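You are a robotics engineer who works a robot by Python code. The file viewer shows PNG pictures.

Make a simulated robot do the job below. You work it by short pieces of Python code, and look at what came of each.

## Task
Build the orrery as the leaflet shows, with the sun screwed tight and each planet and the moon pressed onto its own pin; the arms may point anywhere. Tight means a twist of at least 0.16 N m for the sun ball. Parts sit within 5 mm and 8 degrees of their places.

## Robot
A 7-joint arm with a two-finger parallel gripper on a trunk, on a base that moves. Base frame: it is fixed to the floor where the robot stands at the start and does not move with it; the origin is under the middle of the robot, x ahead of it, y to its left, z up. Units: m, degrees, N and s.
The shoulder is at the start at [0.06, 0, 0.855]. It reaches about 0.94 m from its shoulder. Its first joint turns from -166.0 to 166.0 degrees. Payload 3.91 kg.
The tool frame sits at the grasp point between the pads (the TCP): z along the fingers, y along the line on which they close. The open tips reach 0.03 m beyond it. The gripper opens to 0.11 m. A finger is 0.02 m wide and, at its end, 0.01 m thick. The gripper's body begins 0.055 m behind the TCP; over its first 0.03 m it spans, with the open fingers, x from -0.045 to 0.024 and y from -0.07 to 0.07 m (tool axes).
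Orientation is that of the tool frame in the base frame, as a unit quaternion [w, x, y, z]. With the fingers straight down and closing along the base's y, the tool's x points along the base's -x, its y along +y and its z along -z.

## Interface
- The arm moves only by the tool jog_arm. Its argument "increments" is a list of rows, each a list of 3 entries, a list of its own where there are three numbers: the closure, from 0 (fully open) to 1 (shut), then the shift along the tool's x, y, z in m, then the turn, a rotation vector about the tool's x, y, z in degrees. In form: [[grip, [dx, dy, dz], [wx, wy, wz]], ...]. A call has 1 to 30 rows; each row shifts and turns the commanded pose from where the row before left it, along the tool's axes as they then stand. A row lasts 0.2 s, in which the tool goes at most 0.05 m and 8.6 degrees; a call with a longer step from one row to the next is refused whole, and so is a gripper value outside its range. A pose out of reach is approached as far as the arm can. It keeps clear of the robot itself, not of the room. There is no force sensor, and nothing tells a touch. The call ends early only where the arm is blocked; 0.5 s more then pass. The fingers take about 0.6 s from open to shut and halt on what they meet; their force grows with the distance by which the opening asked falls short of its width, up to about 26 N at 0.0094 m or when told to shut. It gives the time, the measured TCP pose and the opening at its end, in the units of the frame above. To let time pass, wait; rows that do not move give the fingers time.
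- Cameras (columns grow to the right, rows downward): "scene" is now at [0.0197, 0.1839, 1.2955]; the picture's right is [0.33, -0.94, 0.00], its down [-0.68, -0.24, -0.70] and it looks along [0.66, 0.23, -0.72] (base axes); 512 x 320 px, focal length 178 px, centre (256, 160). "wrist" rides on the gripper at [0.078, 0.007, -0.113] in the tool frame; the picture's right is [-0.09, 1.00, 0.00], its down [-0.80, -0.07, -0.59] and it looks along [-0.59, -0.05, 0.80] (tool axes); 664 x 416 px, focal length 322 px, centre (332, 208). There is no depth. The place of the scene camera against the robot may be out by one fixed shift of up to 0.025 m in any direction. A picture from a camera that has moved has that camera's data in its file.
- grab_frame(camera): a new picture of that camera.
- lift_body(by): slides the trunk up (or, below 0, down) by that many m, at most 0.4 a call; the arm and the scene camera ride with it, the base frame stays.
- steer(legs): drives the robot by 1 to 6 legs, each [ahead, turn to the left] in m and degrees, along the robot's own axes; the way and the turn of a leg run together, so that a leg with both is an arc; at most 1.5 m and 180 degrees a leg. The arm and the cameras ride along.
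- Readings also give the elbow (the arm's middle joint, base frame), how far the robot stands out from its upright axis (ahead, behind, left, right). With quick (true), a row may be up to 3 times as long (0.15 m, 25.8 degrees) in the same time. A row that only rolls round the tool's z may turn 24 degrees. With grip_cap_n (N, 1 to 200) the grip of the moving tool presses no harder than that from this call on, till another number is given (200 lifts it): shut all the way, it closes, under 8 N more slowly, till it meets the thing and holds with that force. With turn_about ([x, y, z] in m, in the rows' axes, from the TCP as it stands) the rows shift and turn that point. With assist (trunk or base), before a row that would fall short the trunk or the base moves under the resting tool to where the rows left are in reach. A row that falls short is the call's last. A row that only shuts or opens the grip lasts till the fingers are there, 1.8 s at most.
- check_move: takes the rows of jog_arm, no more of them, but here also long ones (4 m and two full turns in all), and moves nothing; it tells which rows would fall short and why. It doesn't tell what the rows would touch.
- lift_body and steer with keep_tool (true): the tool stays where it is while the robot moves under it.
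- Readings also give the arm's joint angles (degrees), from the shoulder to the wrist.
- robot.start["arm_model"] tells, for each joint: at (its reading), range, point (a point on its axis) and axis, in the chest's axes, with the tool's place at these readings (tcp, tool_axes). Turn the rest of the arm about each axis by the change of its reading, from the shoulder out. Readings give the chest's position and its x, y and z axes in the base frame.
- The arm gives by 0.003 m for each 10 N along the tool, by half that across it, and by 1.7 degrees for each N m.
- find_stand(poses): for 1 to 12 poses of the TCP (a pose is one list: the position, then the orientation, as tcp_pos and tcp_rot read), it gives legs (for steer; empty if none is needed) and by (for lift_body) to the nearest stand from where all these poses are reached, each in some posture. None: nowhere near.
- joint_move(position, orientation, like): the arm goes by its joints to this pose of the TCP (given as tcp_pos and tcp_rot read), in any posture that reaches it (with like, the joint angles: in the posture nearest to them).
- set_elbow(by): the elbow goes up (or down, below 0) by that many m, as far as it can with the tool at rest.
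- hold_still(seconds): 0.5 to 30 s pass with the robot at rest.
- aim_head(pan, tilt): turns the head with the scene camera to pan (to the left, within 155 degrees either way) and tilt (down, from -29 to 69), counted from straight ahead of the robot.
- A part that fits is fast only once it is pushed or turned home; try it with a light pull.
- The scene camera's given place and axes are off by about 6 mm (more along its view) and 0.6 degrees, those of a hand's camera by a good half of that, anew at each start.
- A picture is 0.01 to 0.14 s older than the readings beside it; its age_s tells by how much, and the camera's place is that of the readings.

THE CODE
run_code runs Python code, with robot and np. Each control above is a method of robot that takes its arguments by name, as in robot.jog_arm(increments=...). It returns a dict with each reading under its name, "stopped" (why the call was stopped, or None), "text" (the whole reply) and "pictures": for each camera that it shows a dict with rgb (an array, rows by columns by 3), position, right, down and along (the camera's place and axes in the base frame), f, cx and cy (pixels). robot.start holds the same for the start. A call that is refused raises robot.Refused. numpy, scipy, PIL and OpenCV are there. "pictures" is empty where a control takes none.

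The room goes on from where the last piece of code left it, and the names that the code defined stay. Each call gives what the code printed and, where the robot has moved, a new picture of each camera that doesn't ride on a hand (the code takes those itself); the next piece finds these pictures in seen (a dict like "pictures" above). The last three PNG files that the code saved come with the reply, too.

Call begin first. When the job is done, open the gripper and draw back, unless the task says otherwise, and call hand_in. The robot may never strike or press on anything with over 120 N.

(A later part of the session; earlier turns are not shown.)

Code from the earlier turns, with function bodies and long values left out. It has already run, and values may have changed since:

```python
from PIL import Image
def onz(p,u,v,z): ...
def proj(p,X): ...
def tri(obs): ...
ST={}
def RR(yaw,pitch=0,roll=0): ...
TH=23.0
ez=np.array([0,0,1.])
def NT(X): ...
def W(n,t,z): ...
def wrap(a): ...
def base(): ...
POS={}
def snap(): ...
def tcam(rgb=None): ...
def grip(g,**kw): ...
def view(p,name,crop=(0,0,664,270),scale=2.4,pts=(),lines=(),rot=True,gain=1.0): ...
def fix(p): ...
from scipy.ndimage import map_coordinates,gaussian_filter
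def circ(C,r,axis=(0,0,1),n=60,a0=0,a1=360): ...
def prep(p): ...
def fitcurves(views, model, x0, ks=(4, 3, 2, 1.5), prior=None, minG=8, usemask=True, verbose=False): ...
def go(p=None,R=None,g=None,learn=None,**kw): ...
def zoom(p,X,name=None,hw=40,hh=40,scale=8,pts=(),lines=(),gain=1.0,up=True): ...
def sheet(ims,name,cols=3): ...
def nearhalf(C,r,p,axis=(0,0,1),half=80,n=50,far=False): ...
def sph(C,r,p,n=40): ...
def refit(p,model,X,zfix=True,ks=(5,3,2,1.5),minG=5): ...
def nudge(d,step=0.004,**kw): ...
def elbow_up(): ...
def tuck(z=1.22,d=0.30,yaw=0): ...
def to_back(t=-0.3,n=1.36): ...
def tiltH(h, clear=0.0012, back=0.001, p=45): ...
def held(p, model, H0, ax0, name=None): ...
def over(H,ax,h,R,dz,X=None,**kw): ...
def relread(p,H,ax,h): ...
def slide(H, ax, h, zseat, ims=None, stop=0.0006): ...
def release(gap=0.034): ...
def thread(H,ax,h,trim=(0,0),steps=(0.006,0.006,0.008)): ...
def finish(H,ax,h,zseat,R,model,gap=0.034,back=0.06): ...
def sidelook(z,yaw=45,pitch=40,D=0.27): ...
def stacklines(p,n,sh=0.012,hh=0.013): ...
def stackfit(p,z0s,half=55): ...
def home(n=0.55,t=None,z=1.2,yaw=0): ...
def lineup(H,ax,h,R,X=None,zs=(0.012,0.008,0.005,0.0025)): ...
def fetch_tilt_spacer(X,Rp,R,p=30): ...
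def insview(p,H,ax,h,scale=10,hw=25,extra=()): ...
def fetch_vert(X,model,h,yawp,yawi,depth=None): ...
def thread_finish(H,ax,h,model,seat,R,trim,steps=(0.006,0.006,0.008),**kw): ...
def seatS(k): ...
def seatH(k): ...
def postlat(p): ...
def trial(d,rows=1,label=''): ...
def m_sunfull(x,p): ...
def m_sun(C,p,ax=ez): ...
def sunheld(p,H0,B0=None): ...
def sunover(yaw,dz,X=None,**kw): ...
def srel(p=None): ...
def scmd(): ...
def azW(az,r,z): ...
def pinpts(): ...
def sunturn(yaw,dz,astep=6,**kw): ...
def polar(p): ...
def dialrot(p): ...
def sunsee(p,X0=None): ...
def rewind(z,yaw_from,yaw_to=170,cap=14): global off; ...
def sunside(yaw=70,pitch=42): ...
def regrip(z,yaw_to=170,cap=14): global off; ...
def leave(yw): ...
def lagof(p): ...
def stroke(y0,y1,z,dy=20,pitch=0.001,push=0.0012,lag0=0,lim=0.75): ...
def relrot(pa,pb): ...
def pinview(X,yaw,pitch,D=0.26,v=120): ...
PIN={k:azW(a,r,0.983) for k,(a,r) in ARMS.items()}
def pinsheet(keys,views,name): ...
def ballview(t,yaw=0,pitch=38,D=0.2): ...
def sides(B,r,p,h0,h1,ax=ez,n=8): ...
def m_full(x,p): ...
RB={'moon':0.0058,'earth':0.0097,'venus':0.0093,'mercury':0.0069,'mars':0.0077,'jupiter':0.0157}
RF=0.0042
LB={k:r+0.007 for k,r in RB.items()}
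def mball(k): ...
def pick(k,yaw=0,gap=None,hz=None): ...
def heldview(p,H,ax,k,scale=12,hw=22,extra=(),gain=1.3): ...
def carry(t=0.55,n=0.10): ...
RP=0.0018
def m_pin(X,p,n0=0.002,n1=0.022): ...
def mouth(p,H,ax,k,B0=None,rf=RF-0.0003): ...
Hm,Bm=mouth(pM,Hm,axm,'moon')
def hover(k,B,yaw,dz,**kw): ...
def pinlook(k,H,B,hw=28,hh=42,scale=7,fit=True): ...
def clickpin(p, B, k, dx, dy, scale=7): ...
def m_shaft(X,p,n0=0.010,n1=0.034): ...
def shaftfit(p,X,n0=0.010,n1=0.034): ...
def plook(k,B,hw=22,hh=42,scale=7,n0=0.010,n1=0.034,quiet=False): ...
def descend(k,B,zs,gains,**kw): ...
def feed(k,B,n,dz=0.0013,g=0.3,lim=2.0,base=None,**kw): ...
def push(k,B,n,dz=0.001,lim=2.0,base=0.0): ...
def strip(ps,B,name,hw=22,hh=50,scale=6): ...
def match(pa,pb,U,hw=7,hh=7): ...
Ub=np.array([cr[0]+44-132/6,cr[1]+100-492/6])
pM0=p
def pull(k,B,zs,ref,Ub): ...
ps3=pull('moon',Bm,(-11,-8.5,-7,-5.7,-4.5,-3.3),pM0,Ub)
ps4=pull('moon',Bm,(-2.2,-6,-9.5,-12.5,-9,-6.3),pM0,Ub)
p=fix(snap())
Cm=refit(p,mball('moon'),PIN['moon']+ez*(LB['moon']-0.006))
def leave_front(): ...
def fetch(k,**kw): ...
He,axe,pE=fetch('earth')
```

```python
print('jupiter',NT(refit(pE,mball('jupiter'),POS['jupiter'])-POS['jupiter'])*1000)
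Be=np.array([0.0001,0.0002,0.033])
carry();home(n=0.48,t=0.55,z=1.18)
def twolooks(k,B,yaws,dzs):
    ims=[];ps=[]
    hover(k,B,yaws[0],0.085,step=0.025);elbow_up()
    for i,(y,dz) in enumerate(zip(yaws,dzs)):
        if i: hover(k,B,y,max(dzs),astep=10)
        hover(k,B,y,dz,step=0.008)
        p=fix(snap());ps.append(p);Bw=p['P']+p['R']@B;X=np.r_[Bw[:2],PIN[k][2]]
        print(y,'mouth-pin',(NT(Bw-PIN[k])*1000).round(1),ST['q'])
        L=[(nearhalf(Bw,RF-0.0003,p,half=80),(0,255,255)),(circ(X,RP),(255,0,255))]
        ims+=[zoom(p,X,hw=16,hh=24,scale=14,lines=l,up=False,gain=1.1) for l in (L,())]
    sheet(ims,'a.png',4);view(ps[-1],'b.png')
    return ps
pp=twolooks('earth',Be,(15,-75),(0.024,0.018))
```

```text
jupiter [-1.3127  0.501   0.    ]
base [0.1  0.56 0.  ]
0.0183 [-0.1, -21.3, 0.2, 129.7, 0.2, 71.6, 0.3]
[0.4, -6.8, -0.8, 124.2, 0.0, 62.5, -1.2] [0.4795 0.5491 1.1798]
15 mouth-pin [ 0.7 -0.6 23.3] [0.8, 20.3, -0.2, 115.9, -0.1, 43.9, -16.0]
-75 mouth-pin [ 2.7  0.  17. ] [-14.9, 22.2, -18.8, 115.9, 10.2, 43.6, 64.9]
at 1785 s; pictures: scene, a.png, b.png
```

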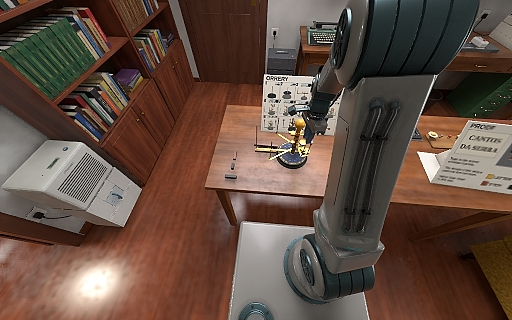

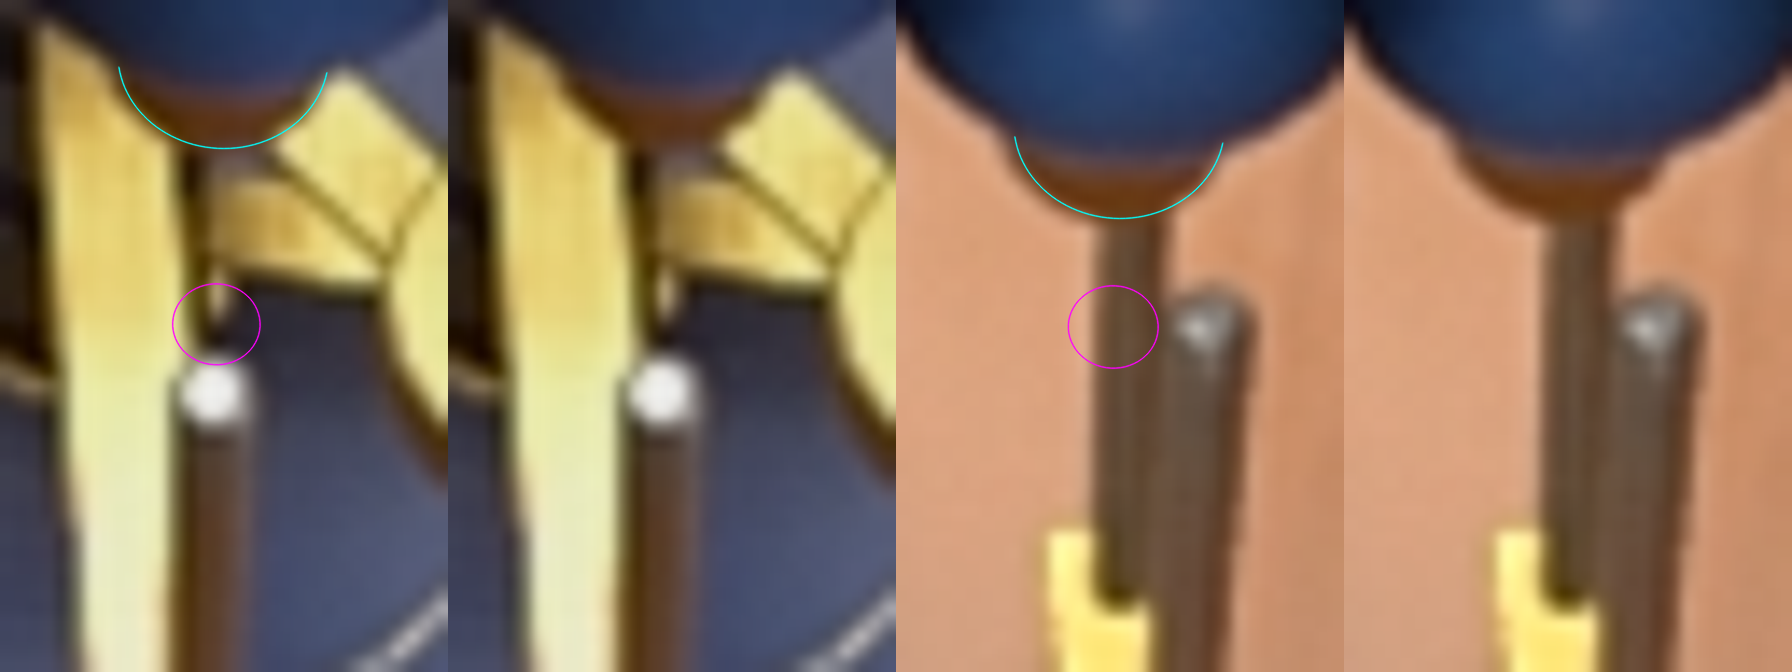

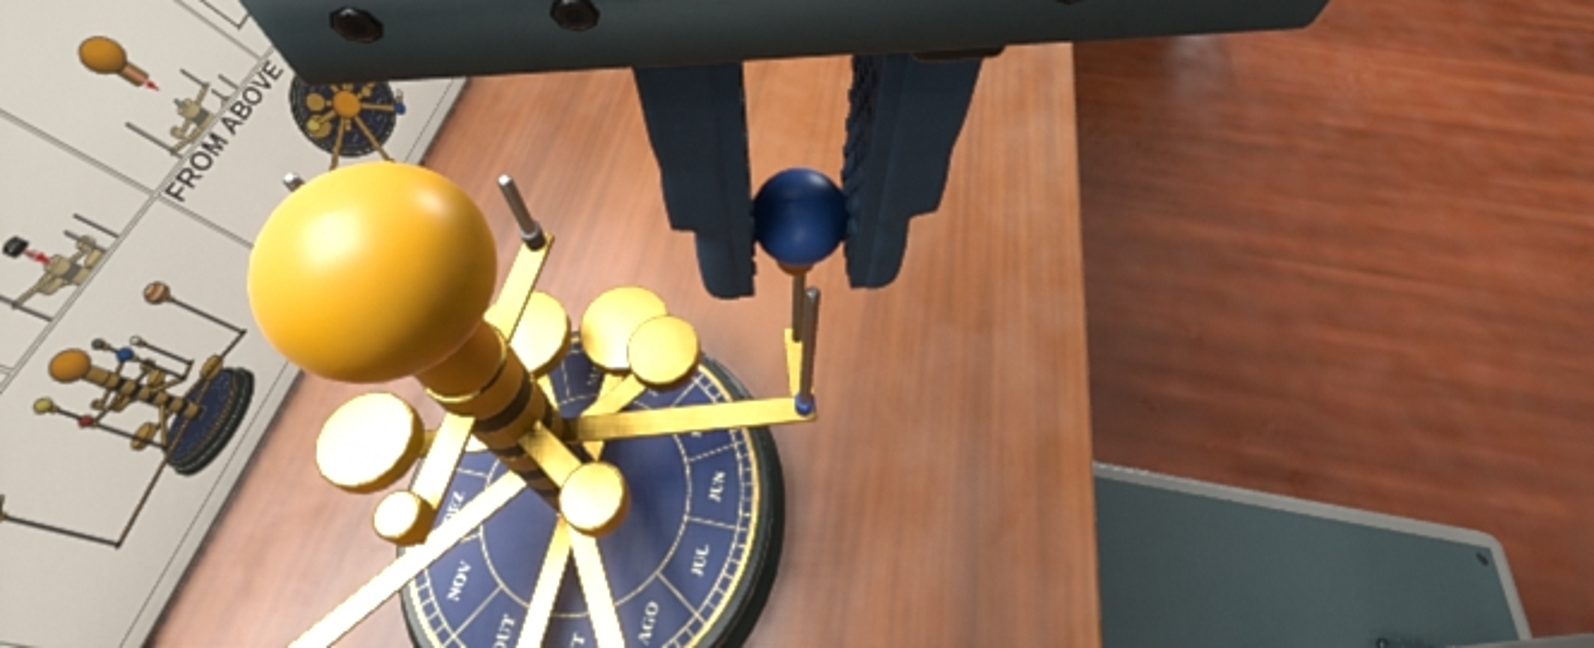

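```python
def setpin(k,ps,B,clicks,scale=14):
    obs=[clickpin(p,B,k,dx,dy,scale) for p,(dx,dy) in zip(ps,clicks)]
    X,r=tri(obs);print('each',[NT(onz(*o,PIN[k][2])).round(4) for o in obs],'tri',NT(X).round(4),r,'old',NT(PIN[k]).round(4))
    z=(X[2]+0.985)/2
    PIN[k]=np.r_[np.mean([onz(*o,z) for o in obs]+[X,X],0)[:2],z];print('new',NT(PIN[k]).round(4))
setpin('earth',pp,Be,[(-3.5,69),(96.5,1)])
Be=np.array([0.0003,0.0004,0.033])
hover('earth',Be,-60,0.018,astep=6)
def shaftfit(p,X,n0=0.010,n1=0.034):
    # coarse search for the pair of edges, then the fine fit
    a=np.cross(ez,p['position']-X);a/=np.linalg.norm(a);im=prep(p)
    hs=np.linspace(n0,n1,24);ss=np.arange(-0.0065,0.00651,0.0001)
    U=proj(p,X-hs[:,None,None]*ez+ss[None,:,None]*a)
    V=np.stack([map_coordinates(c,[U[...,1]-0.5,U[...,0]-0.5],order=1,mode='nearest') for c in im],-1)
    G=np.linalg.norm(V[:,6:]-V[:,:-6],axis=-1);G=np.sqrt(G).mean(0)**2;sm=ss[3:-3]
    cs=np.arange(-0.003,0.00301,0.00005)
    sc_=np.sqrt(np.interp(cs-RP,sm,G)*np.interp(cs+RP,sm,G))*np.exp(-0.5*(cs/0.003)**2)
    return X+a*cs[sc_.argmax()]
p,e,ims=descend('earth',Be,(0.015,0.012,0.008,0.005,0.003),(0.8,0.5,0.5,0.4,0.4),n0=0.014,n1=0.04)
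sheet(ims,'a.png',5)
```

```text
each [array([0.5924, 0.5487, 0.986 ]), array([0.5937, 0.549 , 0.986 ])] tri [0.5934 0.5486 0.9845] [array([-0.5,  0.5]), array([-0.4, -0.5])] old [0.5947 0.5496 0.986 ]
new [0.5934 0.5486 0.9847]
tool xy [0.2 1.4] z 17.0 cmd z 18.0 give -1.0 shaft off 0.3 gap 0.0183
tool xy [ 0.1 -0.9] z 15.5 cmd z 16.0 give -0.5 shaft off 0.0 gap 0.0183
tool xy [0.6 0.1] z 13.2 cmd z 12.5 give 0.7 shaft off 0.7 gap 0.0183
tool xy [-1.2  1. ] z 7.3 cmd z 7.3 give -0.1 shaft off 0.2 gap 0.0183
tool xy [ 0.4 -0.5] z 3.9 cmd z 5.1 give -1.2 shaft off 0.4 gap 0.0183
tool xy [-0.7  0. ] z 4.0 cmd z 4.2 give -0.1 shaft off 0.6 gap 0.0183
at 1790 s; pictures: scene, a.png
```

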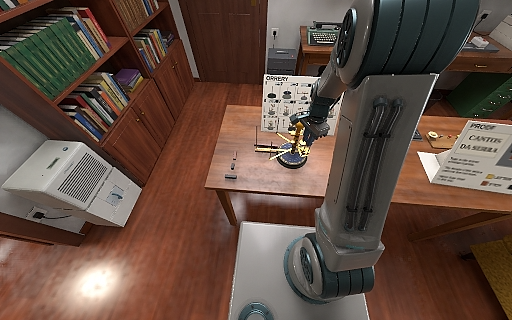

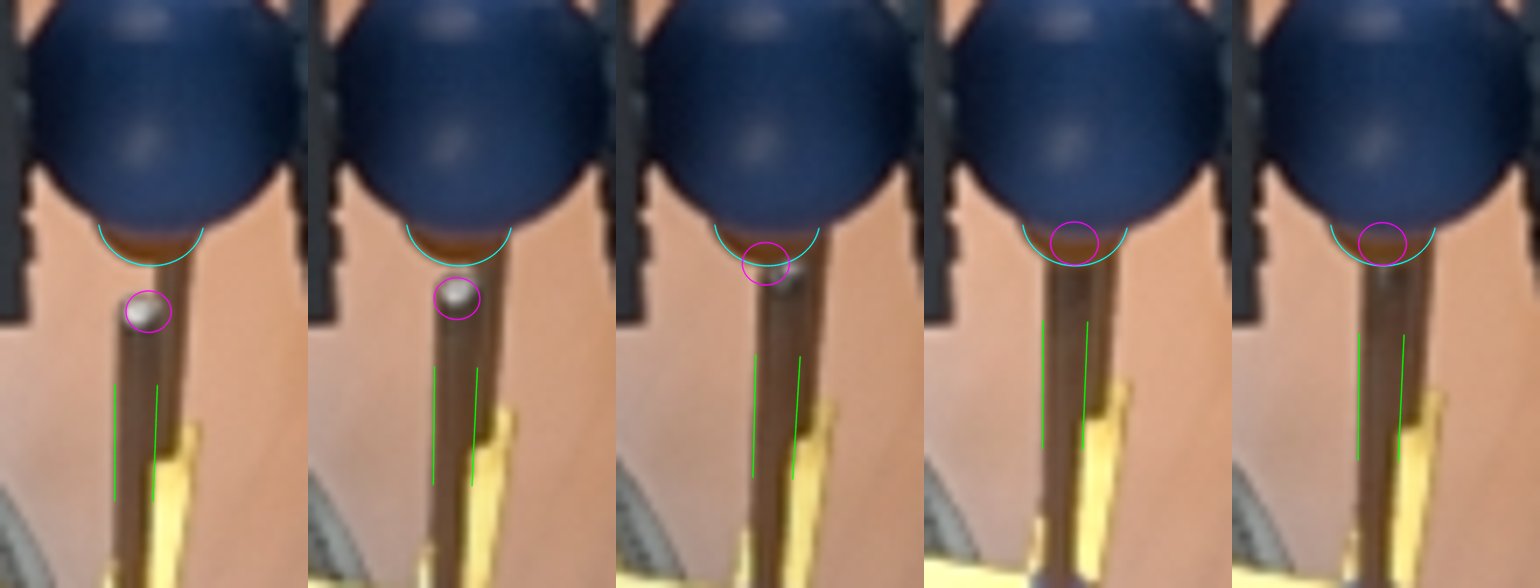

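```python
p,e,ims=feed('earth',Be,2,g=0.35,n0=0.014,n1=0.04)
p,e,ims2=feed('earth',Be,2,g=0.15,n0=0.016,n1=0.04,base=-0.4,lim=1.8)
ps=push('earth',Be,7,lim=1.8,base=-0.4)
sheet(ims+ims2,'b.png',4);strip([p]+ps,Be,'a.png',hh=56)
```

```text
tool xy [-0.7  0. ] z 4.0 cmd z 4.2 give -0.1 shaft off 0.6 gap 0.0183
tool xy [ 0.2 -0.4] z 1.3 cmd z 2.9 give -1.5 shaft off 0.2 gap 0.0183
tool xy [0.9 0. ] z 0.3 cmd z 1.6 give -1.3 shaft off 0.7 gap 0.0183
tool xy [0.9 0. ] z 0.3 cmd z 1.6 give -1.3 shaft off 0.7 gap 0.0183
tool xy [1.  0.1] z 0.1 cmd z 0.3 give -0.2 shaft off 0.7 gap 0.0183
tool xy [-1. -0.] z -1.6 cmd z -1.0 give -0.5 shaft off 0.3 gap 0.0183
xy [-0.8 -0.8] z -2.2 cmd -2.0 give -0.2 gap 0.0183
xy [-0.5 -0. ] z -3.8 cmd -3.0 give -0.7 gap 0.0183
xy [-0.6  0.8] z -5.2 cmd -4.0 give -1.2 gap 0.0183
xy [0.3 0.6] z -6.8 cmd -5.0 give -1.8 gap 0.0183
xy [-0.6 -0.1] z -7.6 cmd -6.0 give -1.6 gap 0.0183
xy [-0.4 -1. ] z -9.0 cmd -7.0 give -2.0 gap 0.0183
xy [-0.2 -1.2] z -8.7 cmd -8.0 give -0.6 gap 0.0183
at 1796 s; pictures: scene, b.png, a.png
```

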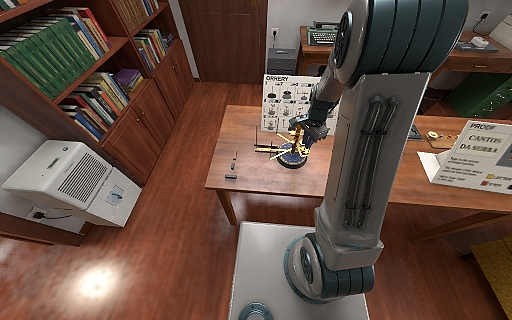

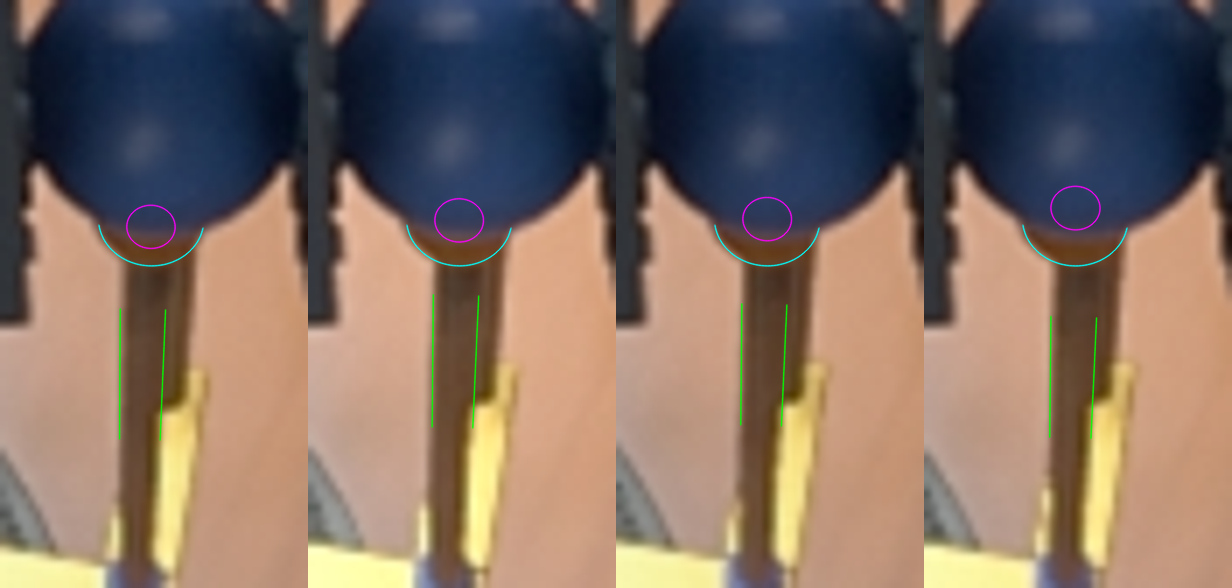

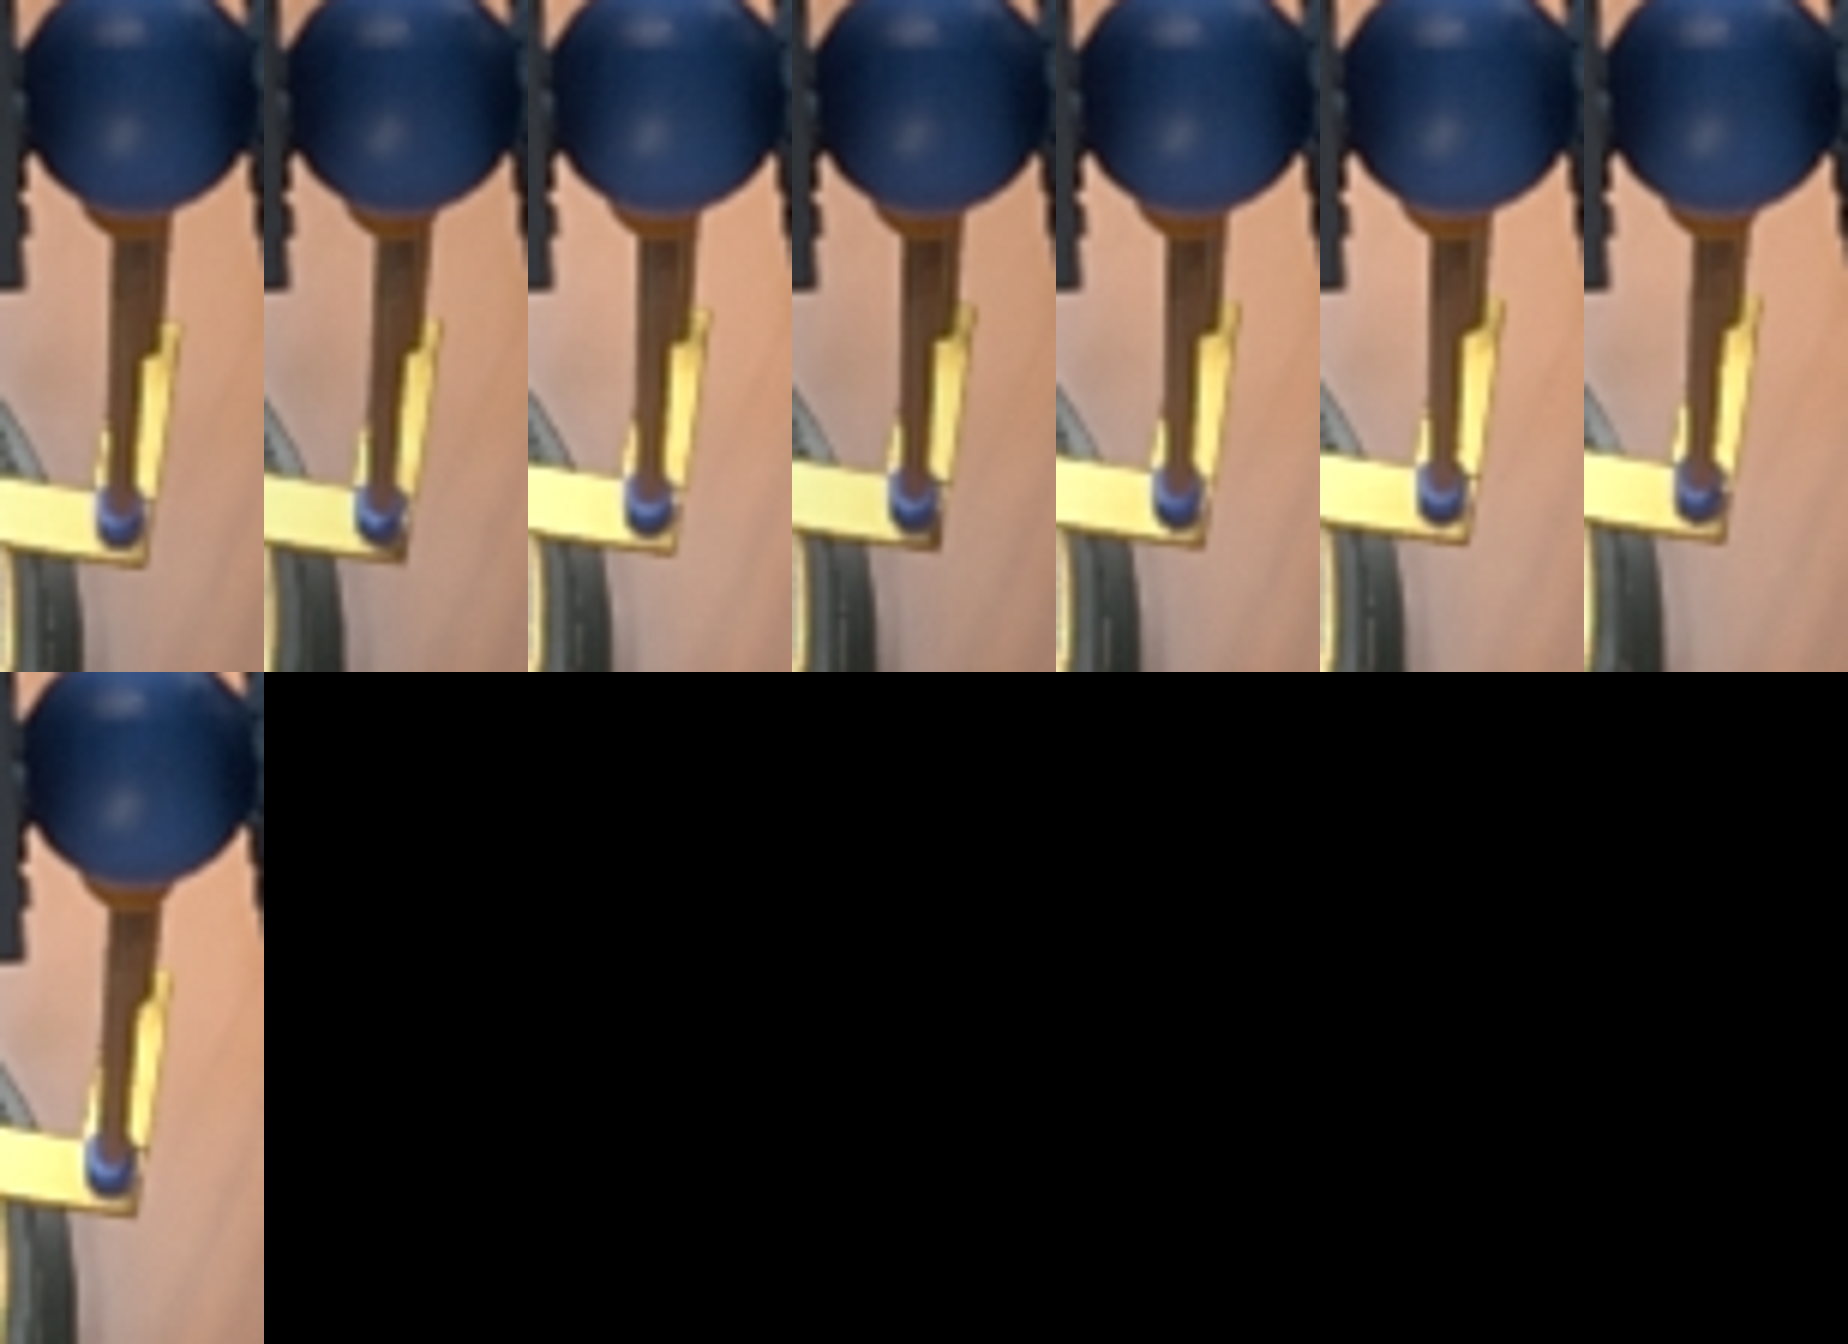

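```python
def footuv(B,x,y,hw=22,hh=50,scale=6):
    U0=proj(tcam(),B)+[0,-22];return np.array([int(U0[0]-hw)+2*hw-x/scale,int(U0[1]-hh)+2*hh-y/scale])
pE0=p;Ub=footuv(Be,120,522,hh=56)
for q in ps: print(match(pE0,q,Ub).round(2),end=' ')
print()
ps3=pull('earth',Be,(-9.5,-11,-12.5,-10,-7.5,-5.5,-4.2,-3.0),pE0,Ub)
strip(ps3[2:],Be,'a.png',hh=56)
```

```text
[334.71 108.49] [333.9  110.05] [333.83 110.71] [333.74 111.21] [333.75 111.92] [334.92 112.23] [335.5  111.79] 
xy [ 0.2 -2.2] z -9.4 cmd -9.5 give 0.1 foot [336.34 112.27]
xy [ 0.4 -0.4] z -9.5 cmd -11 give 1.5 foot [336.32 112.35]
xy [ 1.5 -1.4] z -10.3 cmd -12.5 give 2.2 foot [337.05 112.66]
xy [ 0.8 -1.1] z -9.2 cmd -10 give 0.8 foot [336.53 112.43]
xy [ 1.1 -0.7] z -8.6 cmd -7.5 give -1.1 foot [335.9  111.41]
xy [-0.4  0.6] z -6.8 cmd -5.5 give -1.3 foot [334.28 111.  ]
xy [0.1 1.8] z -5.3 cmd -4.2 give -1.1 foot [333.02 110.26]
xy [0.2 1.9] z -4.9 cmd -3.0 give -1.9 foot [332.79 110.38]
at 1802 s; pictures: scene, a.png
```

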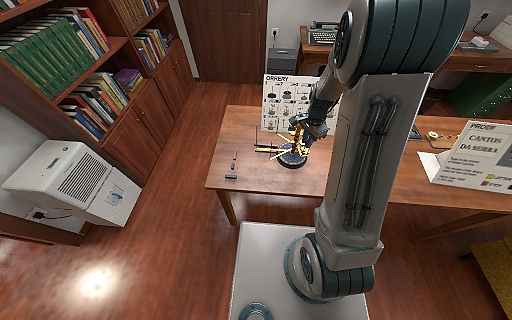

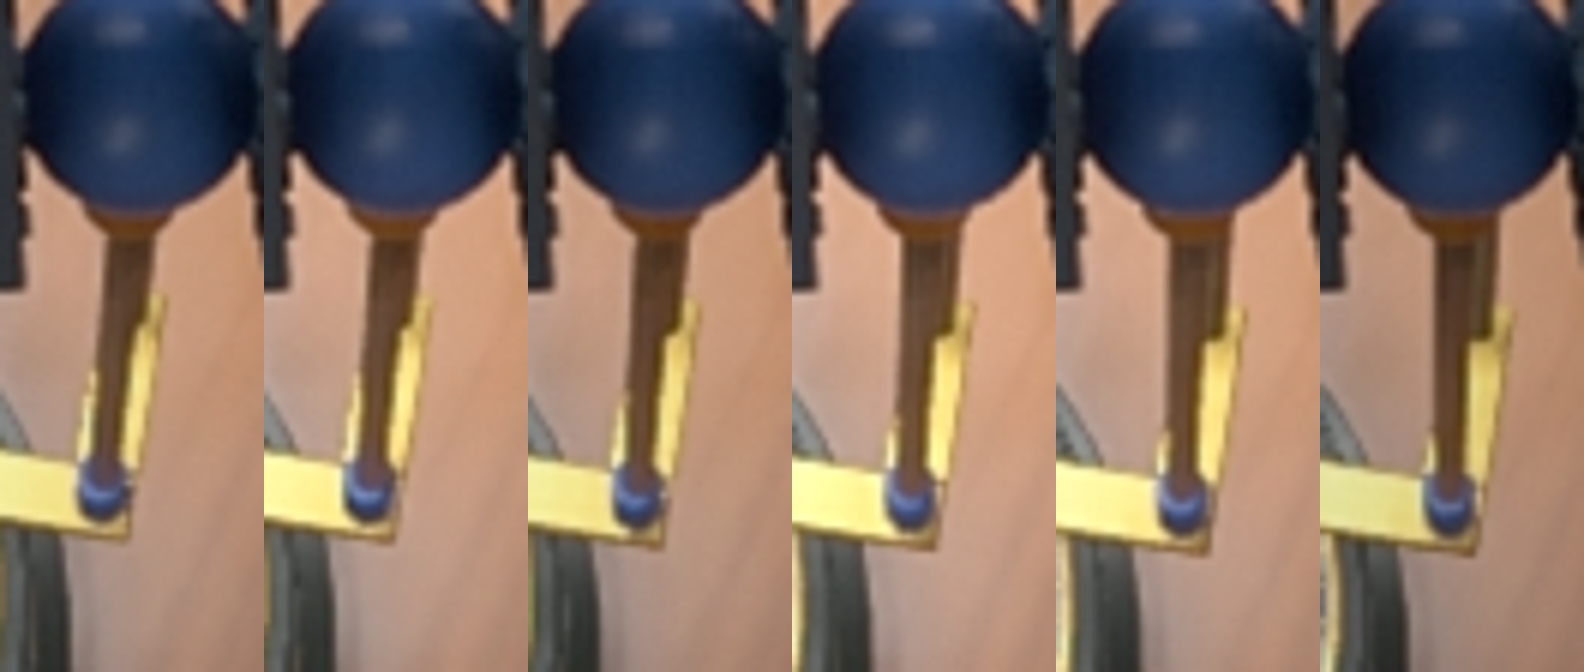

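```python
ps4=pull('earth',Be,(-1.8,-0.6),pE0,Ub)
strip([ps[3],ps[4]]+ps3[-2:]+ps4,Be,'a.png',hh=56)
```

```text
xy [-0.1 -0. ] z -3.2 cmd -1.8 give -1.4 foot [333.8  108.89]
xy [-0.9  0.4] z -1.3 cmd -0.6 give -0.7 foot [332.94 108.57]
at 1803 s; pictures: scene, a.png
```

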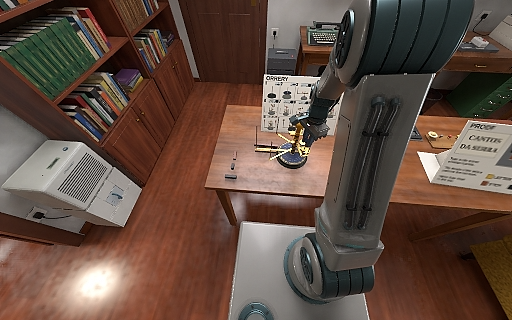

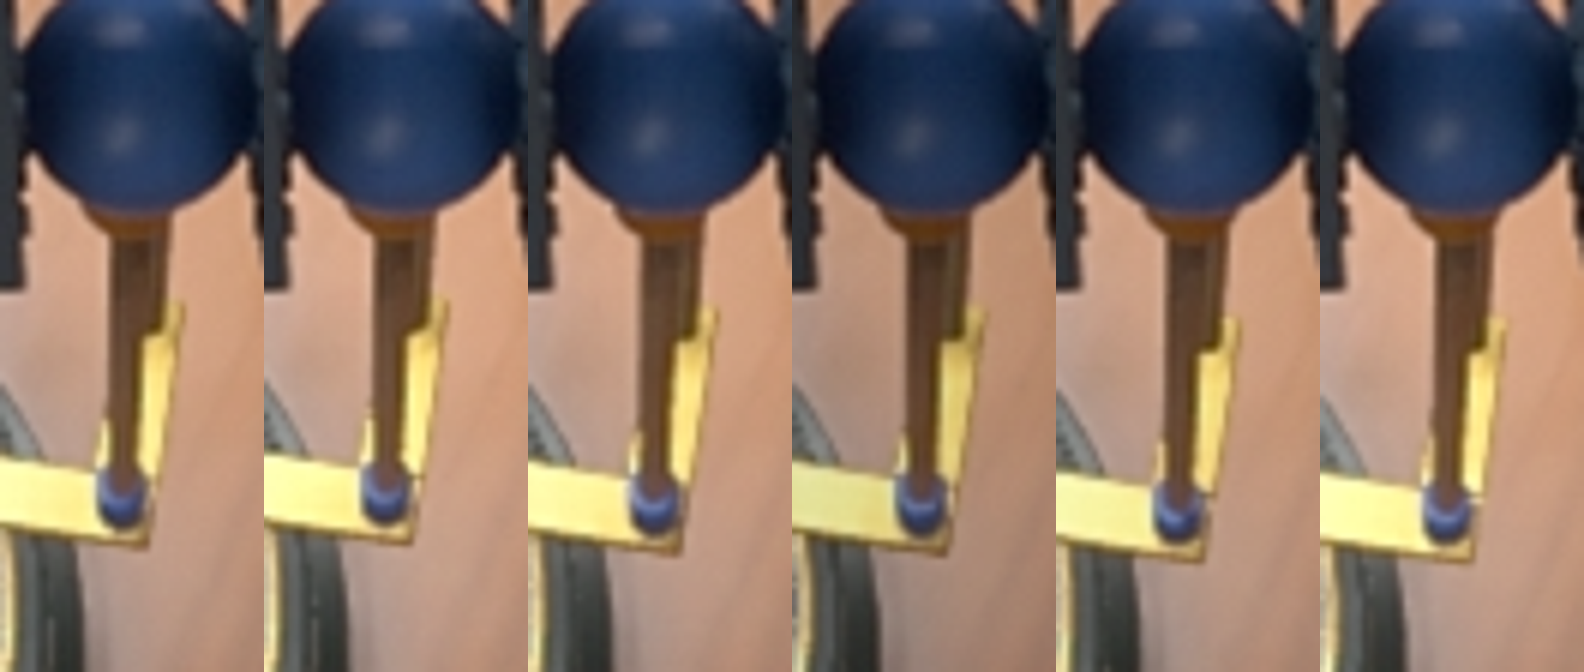

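```python
ps5=pull('earth',Be,(-2.0,-3.3,-4.5),pE0,Ub)
release(0.032);p=fix(snap());print('after release foot',match(pE0,p,Ub).round(2),'ball',(held(p,mball('earth'),He,axe)[0]*1000).round(1))
nudge(ez*0.012,step=0.003);nudge(ez*0.035,step=0.01)
Ce=PIN['earth']+ez*(LB['earth']-0.006)
Rp=RR(TH-75,35);Hp=np.array([0,0,0.017])
go(Ce-Rp@Hp-Rp[:,2]*0.05,Rp,step=0.015);elbow_up()
p=fix(snap());pT=p;view(p,'a.png',pts=[proj(p,Ce)]);print(ST['q'])
Cs_=fitcurves([p],lambda x,q:[(sph(np.r_[x[0]*W(np.cos(np.radians(15)),np.sin(np.radians(15)),0)[:2]+Ce[:2],x[1]],RB['earth'],q),0)],[0,Ce[2]],ks=(5,3,2,1.2),minG=5);print(Cs_,Ce[2])
zoom(p,Ce-ez*0.03,'b.png',hw=35,hh=75,scale=6,up=False,gain=1.2);
```

```text
xy [-0.3  1. ] z -2.2 cmd -2.0 give -0.2 foot [332.87 109.29]
xy [0.3 0.8] z -4.3 cmd -3.3 give -1.0 foot [332.55 110.01]
xy [-0.9  1. ] z -6.7 cmd -4.5 give -2.2 foot [332.8  109.73]
after release foot [333.01 110.32] ball [ 0.9 -0.4 16.9]
[-41.4, 23.8, -25.4, 120.3, -36.0, 45.8, 120.1]
[0.0006 0.9956] 0.9954455177145418
at 1811 s; pictures: scene, a.png, b.png
```

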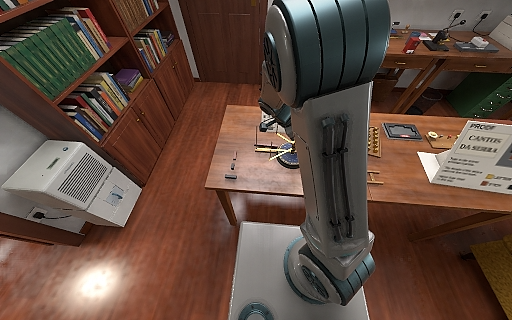

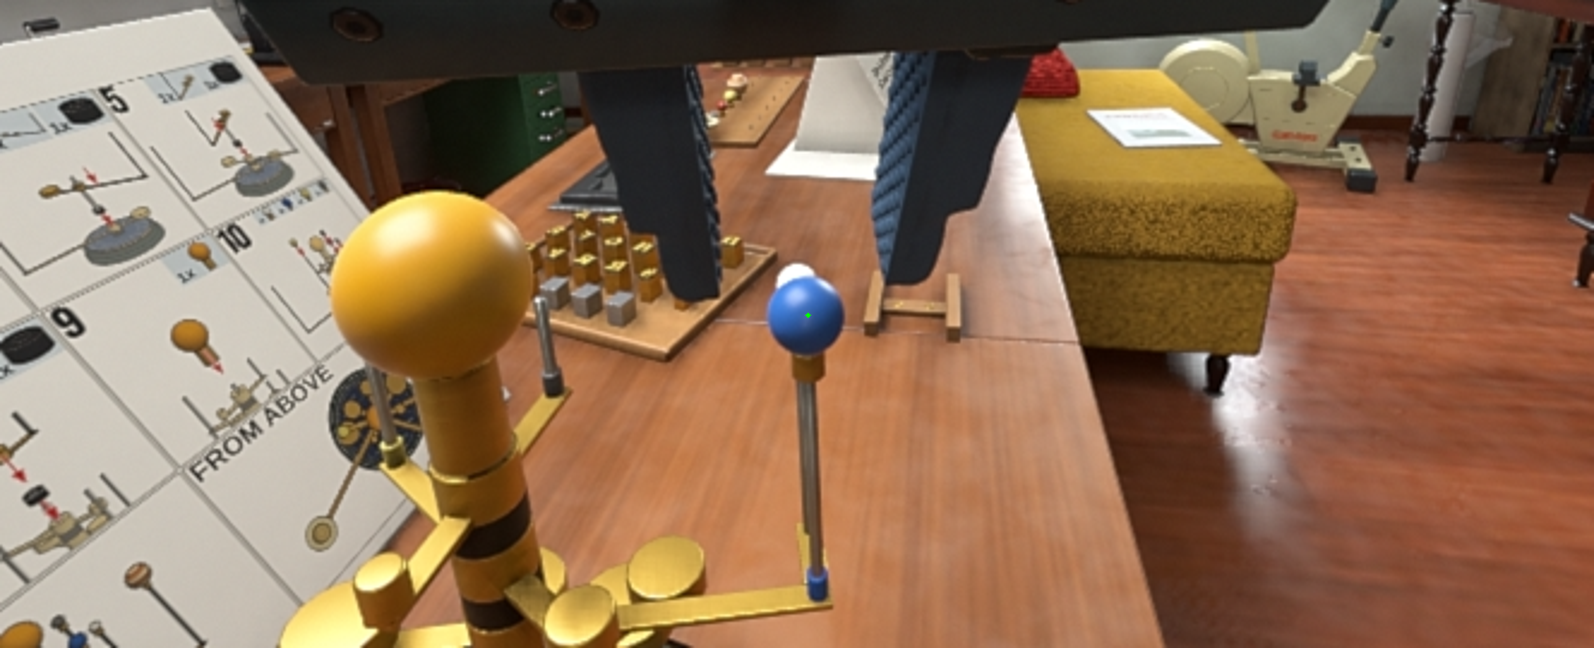

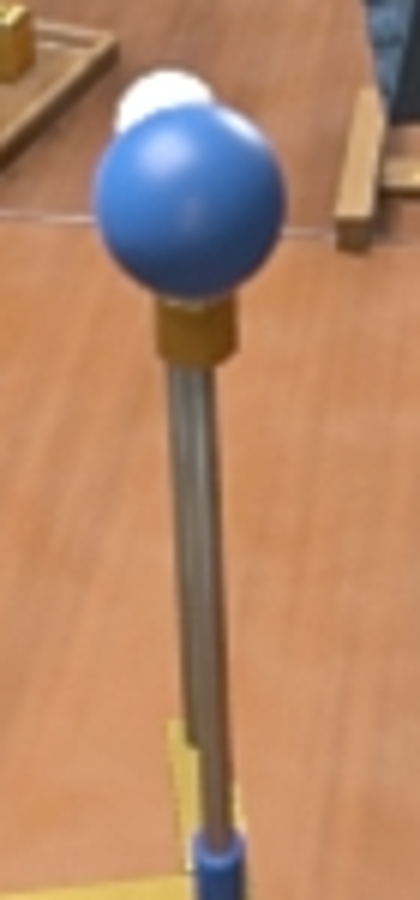

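```python
Ce[2]=0.9956
def sidegrasp(k,C,R,H):
    a=R[:,1].copy();C=C.copy()
    for d,g in ((0.022,0),(0.010,0.7),(0.003,0.6),(0.0,0.5)):
        if g==0: go(C-R@H-R[:,2]*d,R,step=0.008,learn=False)
        else:
            e=C-R@H-R[:,2]*d-p['P'];el=R[:,2]*(e@R[:,2]);nudge(el+g*(e-el),step=0.004)
        p=fix(snap())
        x=fitcurves([p],lambda x,q:[(sph(C+a*x[0]+ez*x[1],RB[k],q),0)],[0,0],ks=(4,3,2,1.2),minG=5);C=C+a*x[0]+ez*x[1]*0.5
    print('ball in tool',(p['R'].T@(C-p['P'])*1000).round(1));return p,C
pR,Ce2=sidegrasp('earth',Ce,Rp,Hp)
grip(1.0,grip_cap_n=200);pG=fix(snap())
Hq=held(pG,mball('earth'),pR['R'].T@(Ce2-pR['P']),ez)[0];print(Hq,ST['gap'])
Bq=Hq+Rp.T@(-ez*LB['earth'])
def sideimg(q): return zoom(q,proj(tcam(),Hq)+[0,-45],hw=26,hh=80,scale=5,up=False,gain=1.3)
Image.fromarray(np.hstack([sideimg(pR),sideimg(pG)])).save('a.png')
Bw=pG['P']+pG['R']@Bq;print(NT(Bw-PIN['earth'])*1000,NT(ST['cp']+ST['cR']@Bq-PIN['earth'])*1000)
```

```text
ball in tool [-0.   0.5 16.6]
[ 0.0005 -0.0003  0.0169] 0.0176
[-0.9341 -1.7199 -6.6012] [ 0.4183  1.2835 -6.1422]
at 1815 s; pictures: scene, a.png
```

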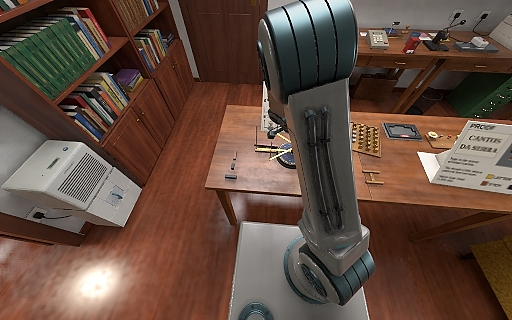

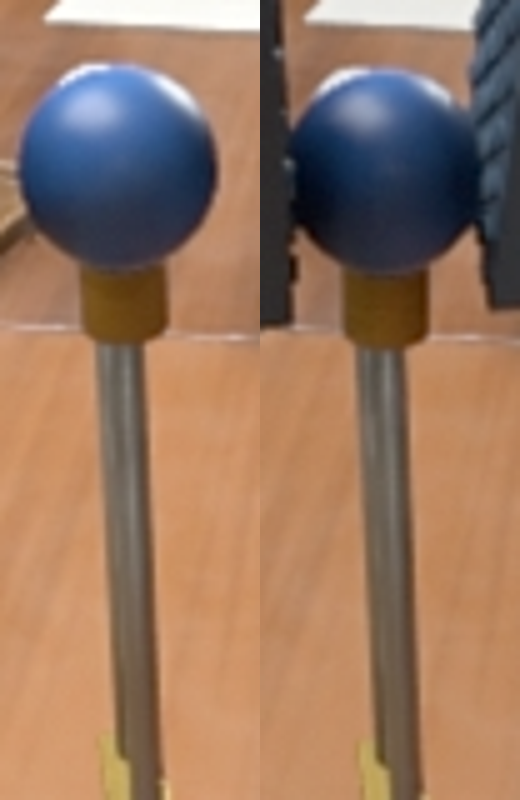

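```python
Uc=proj(pG,PIN['earth']-ez*0.0715);print(Uc)
def bluecen(q,U,hw=14):
    x0,y0=int(U[0]-hw),int(U[1]-hw);a=q['rgb'][max(y0,0):y0+2*hw,x0:x0+2*hw].astype(float)
    w=np.clip(a[...,2]-a[...,0]-10,0,None)/ (a.sum(-1)+30);yy,xx=np.mgrid[:a.shape[0],:a.shape[1]]
    return np.array([(w*xx).sum()/w.sum()+x0+0.5,(w*yy).sum()/w.sum()+max(y0,0)+0.5])
Uc=bluecen(pG,Uc,22);print(Uc)
def sideimg(q,H=None): 
    H=Hq if H is None else H
    return zoom(q,proj(tcam(),H)+[0,-60],hw=22,hh=92,scale=5,up=False,gain=1.3)
def spull(k,B,zs):
    ps=[]
    for z in zs:
        c=(ST['cp']+ST['cR']@B-PIN[k])[2]
        nudge([0,0,z/1000-c],step=0.001);p=fix(snap());ps.append(p)
        Bw=p['P']+p['R']@B;H=held(p,mball(k),Hq,ez)[0]
        print('nt',(NT(Bw-PIN[k])*1000)[:2].round(1),'z',round((Bw-PIN[k])[2]*1000,1),'cmd',z,'give',round((Bw-PIN[k])[2]*1000-z,1),'collar-ball',(bluecen(p,Uc)-proj(tcam(),H)).round(2))
    return ps
print('free',bluecen(pR,Uc)-proj(pR,Ce2),'gripped',bluecen(pG,Uc)-proj(tcam(),Hq))
pa_=spull('earth',Bq,(-5,-3.8,-2.6,-4.5,-6,-7.2,-8.4,-9.6,-10.8,-8.5,-6.3,-5,-3.8,-2.6))
sheet([sideimg(q) for q in [pG,pa_[2],pa_[4],pa_[6],pa_[8],pa_[10],pa_[12],pa_[13]]],'a.png',8)
```

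```text
[326.4253  41.7268]
[326.5232  33.8159]
free [  -5.9241 -143.6785] gripped [  -4.0208 -143.8145]
nt [-1.   0.1] z -3.2 cmd -5 give 1.8 collar-ball [  -4.71 -146.58]
nt [-0.5 -1.2] z -3.6 cmd -3.8 give 0.2 collar-ball [  -4.91 -147.46]
nt [-1.3  0.6] z -1.5 cmd -2.6 give 1.1 collar-ball [  -4.96 -149.93]
nt [-0.5 -0.6] z -5.0 cmd -4.5 give -0.5 collar-ball [  -5.11 -146.93]
nt [-0.5 -0.8] z -4.9 cmd -6 give 1.1 collar-ball [  -4.84 -146.74]
nt [-1.1 -0.6] z -6.0 cmd -7.2 give 1.2 collar-ball [  -3.98 -144.56]
nt [-1.8 -0.4] z -6.2 cmd -8.4 give 2.2 collar-ball [  -2.79 -143.93]
nt [-2.5 -0.8] z -8.8 cmd -9.6 give 0.8 collar-ball [  -1.6  -143.66]
nt [-2.6 -1.3] z -9.5 cmd -10.8 give 1.3 collar-ball [  -0.48 -144.23]
nt [-2.5 -0.9] z -8.4 cmd -8.5 give 0.1 collar-ball [  -0.95 -144.75]
nt [-1.1  0.2] z -6.0 cmd -6.3 give 0.3 collar-ball [  -2.41 -144.87]
nt [-0.9 -1.6] z -6.4 cmd -5 give -1.4 collar-ball [  -4.   -144.72]
nt [-0.6 -1.3] z -2.7 cmd -3.8 give 1.1 collar-ball [  -3.88 -150.35]
nt [-0.7 -1.2] z -1.2 cmd -2.6 give 1.4 collar-ball [  -3.69 -151.34]
at 1825 s; pictures: scene, a.png
```

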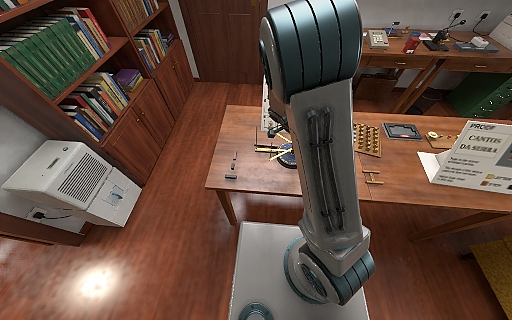

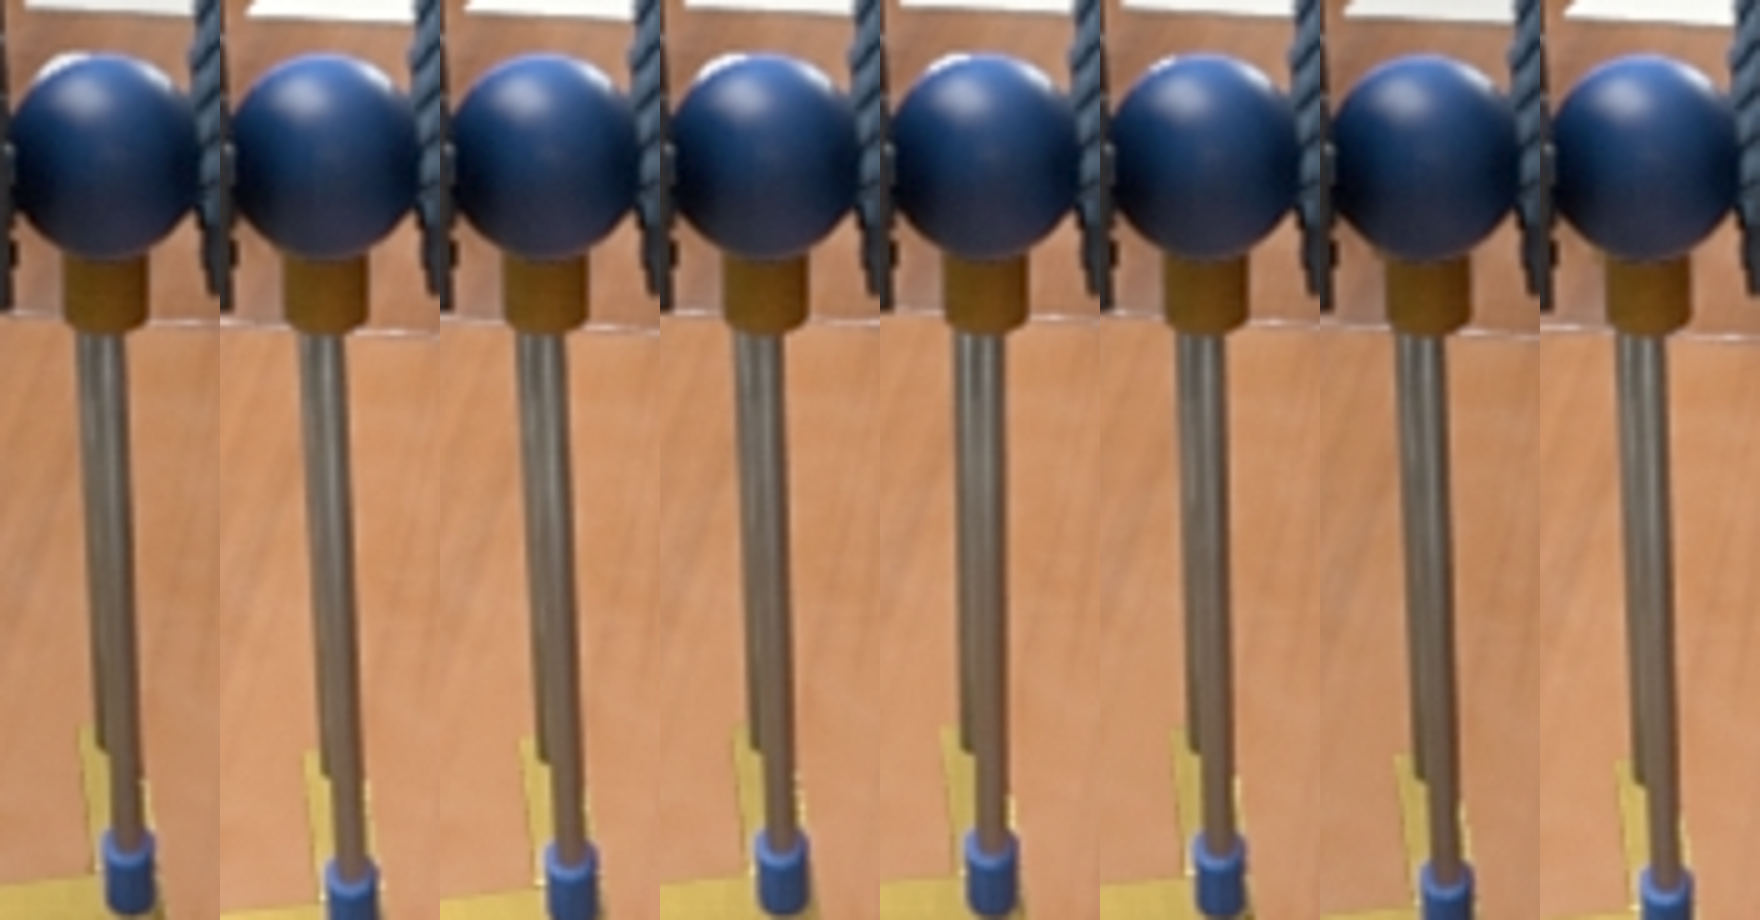

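```python
pb_=spull('earth',Bq,(-4.5,-6.5,-8.5,-10.5,-12,-13.3,-14.6,-16,-13,-10,-7.5))
sheet([sideimg(q) for q in pb_[3:]],'a.png',8)
```

```text
nt [-0.9 -1.3] z -3.0 cmd -4.5 give 1.5 collar-ball [  -3.89 -149.07]
nt [-1.   1.6] z -6.6 cmd -6.5 give -0.1 collar-ball [  -3.88 -143.67]
nt [-0.2  0.4] z -7.2 cmd -8.5 give 1.3 collar-ball [  -3.66 -144.19]
nt [-2. -0.] z -9.1 cmd -10.5 give 1.4 collar-ball [  -1.5  -144.12]
nt [-2.5  0.4] z -9.3 cmd -12 give 2.7 collar-ball [  -0.11 -143.41]
nt [-3.2  0.9] z -10.7 cmd -13.3 give 2.6 collar-ball [   0.43 -143.65]
nt [-3.3  0.7] z -11.0 cmd -14.6 give 3.6 collar-ball [   0.86 -143.48]
nt [-3.6 -0.3] z -11.1 cmd -16 give 4.9 collar-ball [   2.03 -143.51]
nt [-3.2 -0.4] z -10.2 cmd -13 give 2.8 collar-ball [   0.75 -143.25]
nt [-1.1  1.6] z -8.2 cmd -10 give 1.8 collar-ball [  -2.23 -143.4 ]
nt [-0.5  0.6] z -7.1 cmd -7.5 give 0.4 collar-ball [  -3.39 -144.07]
at 1833 s; pictures: scene, a.png
```

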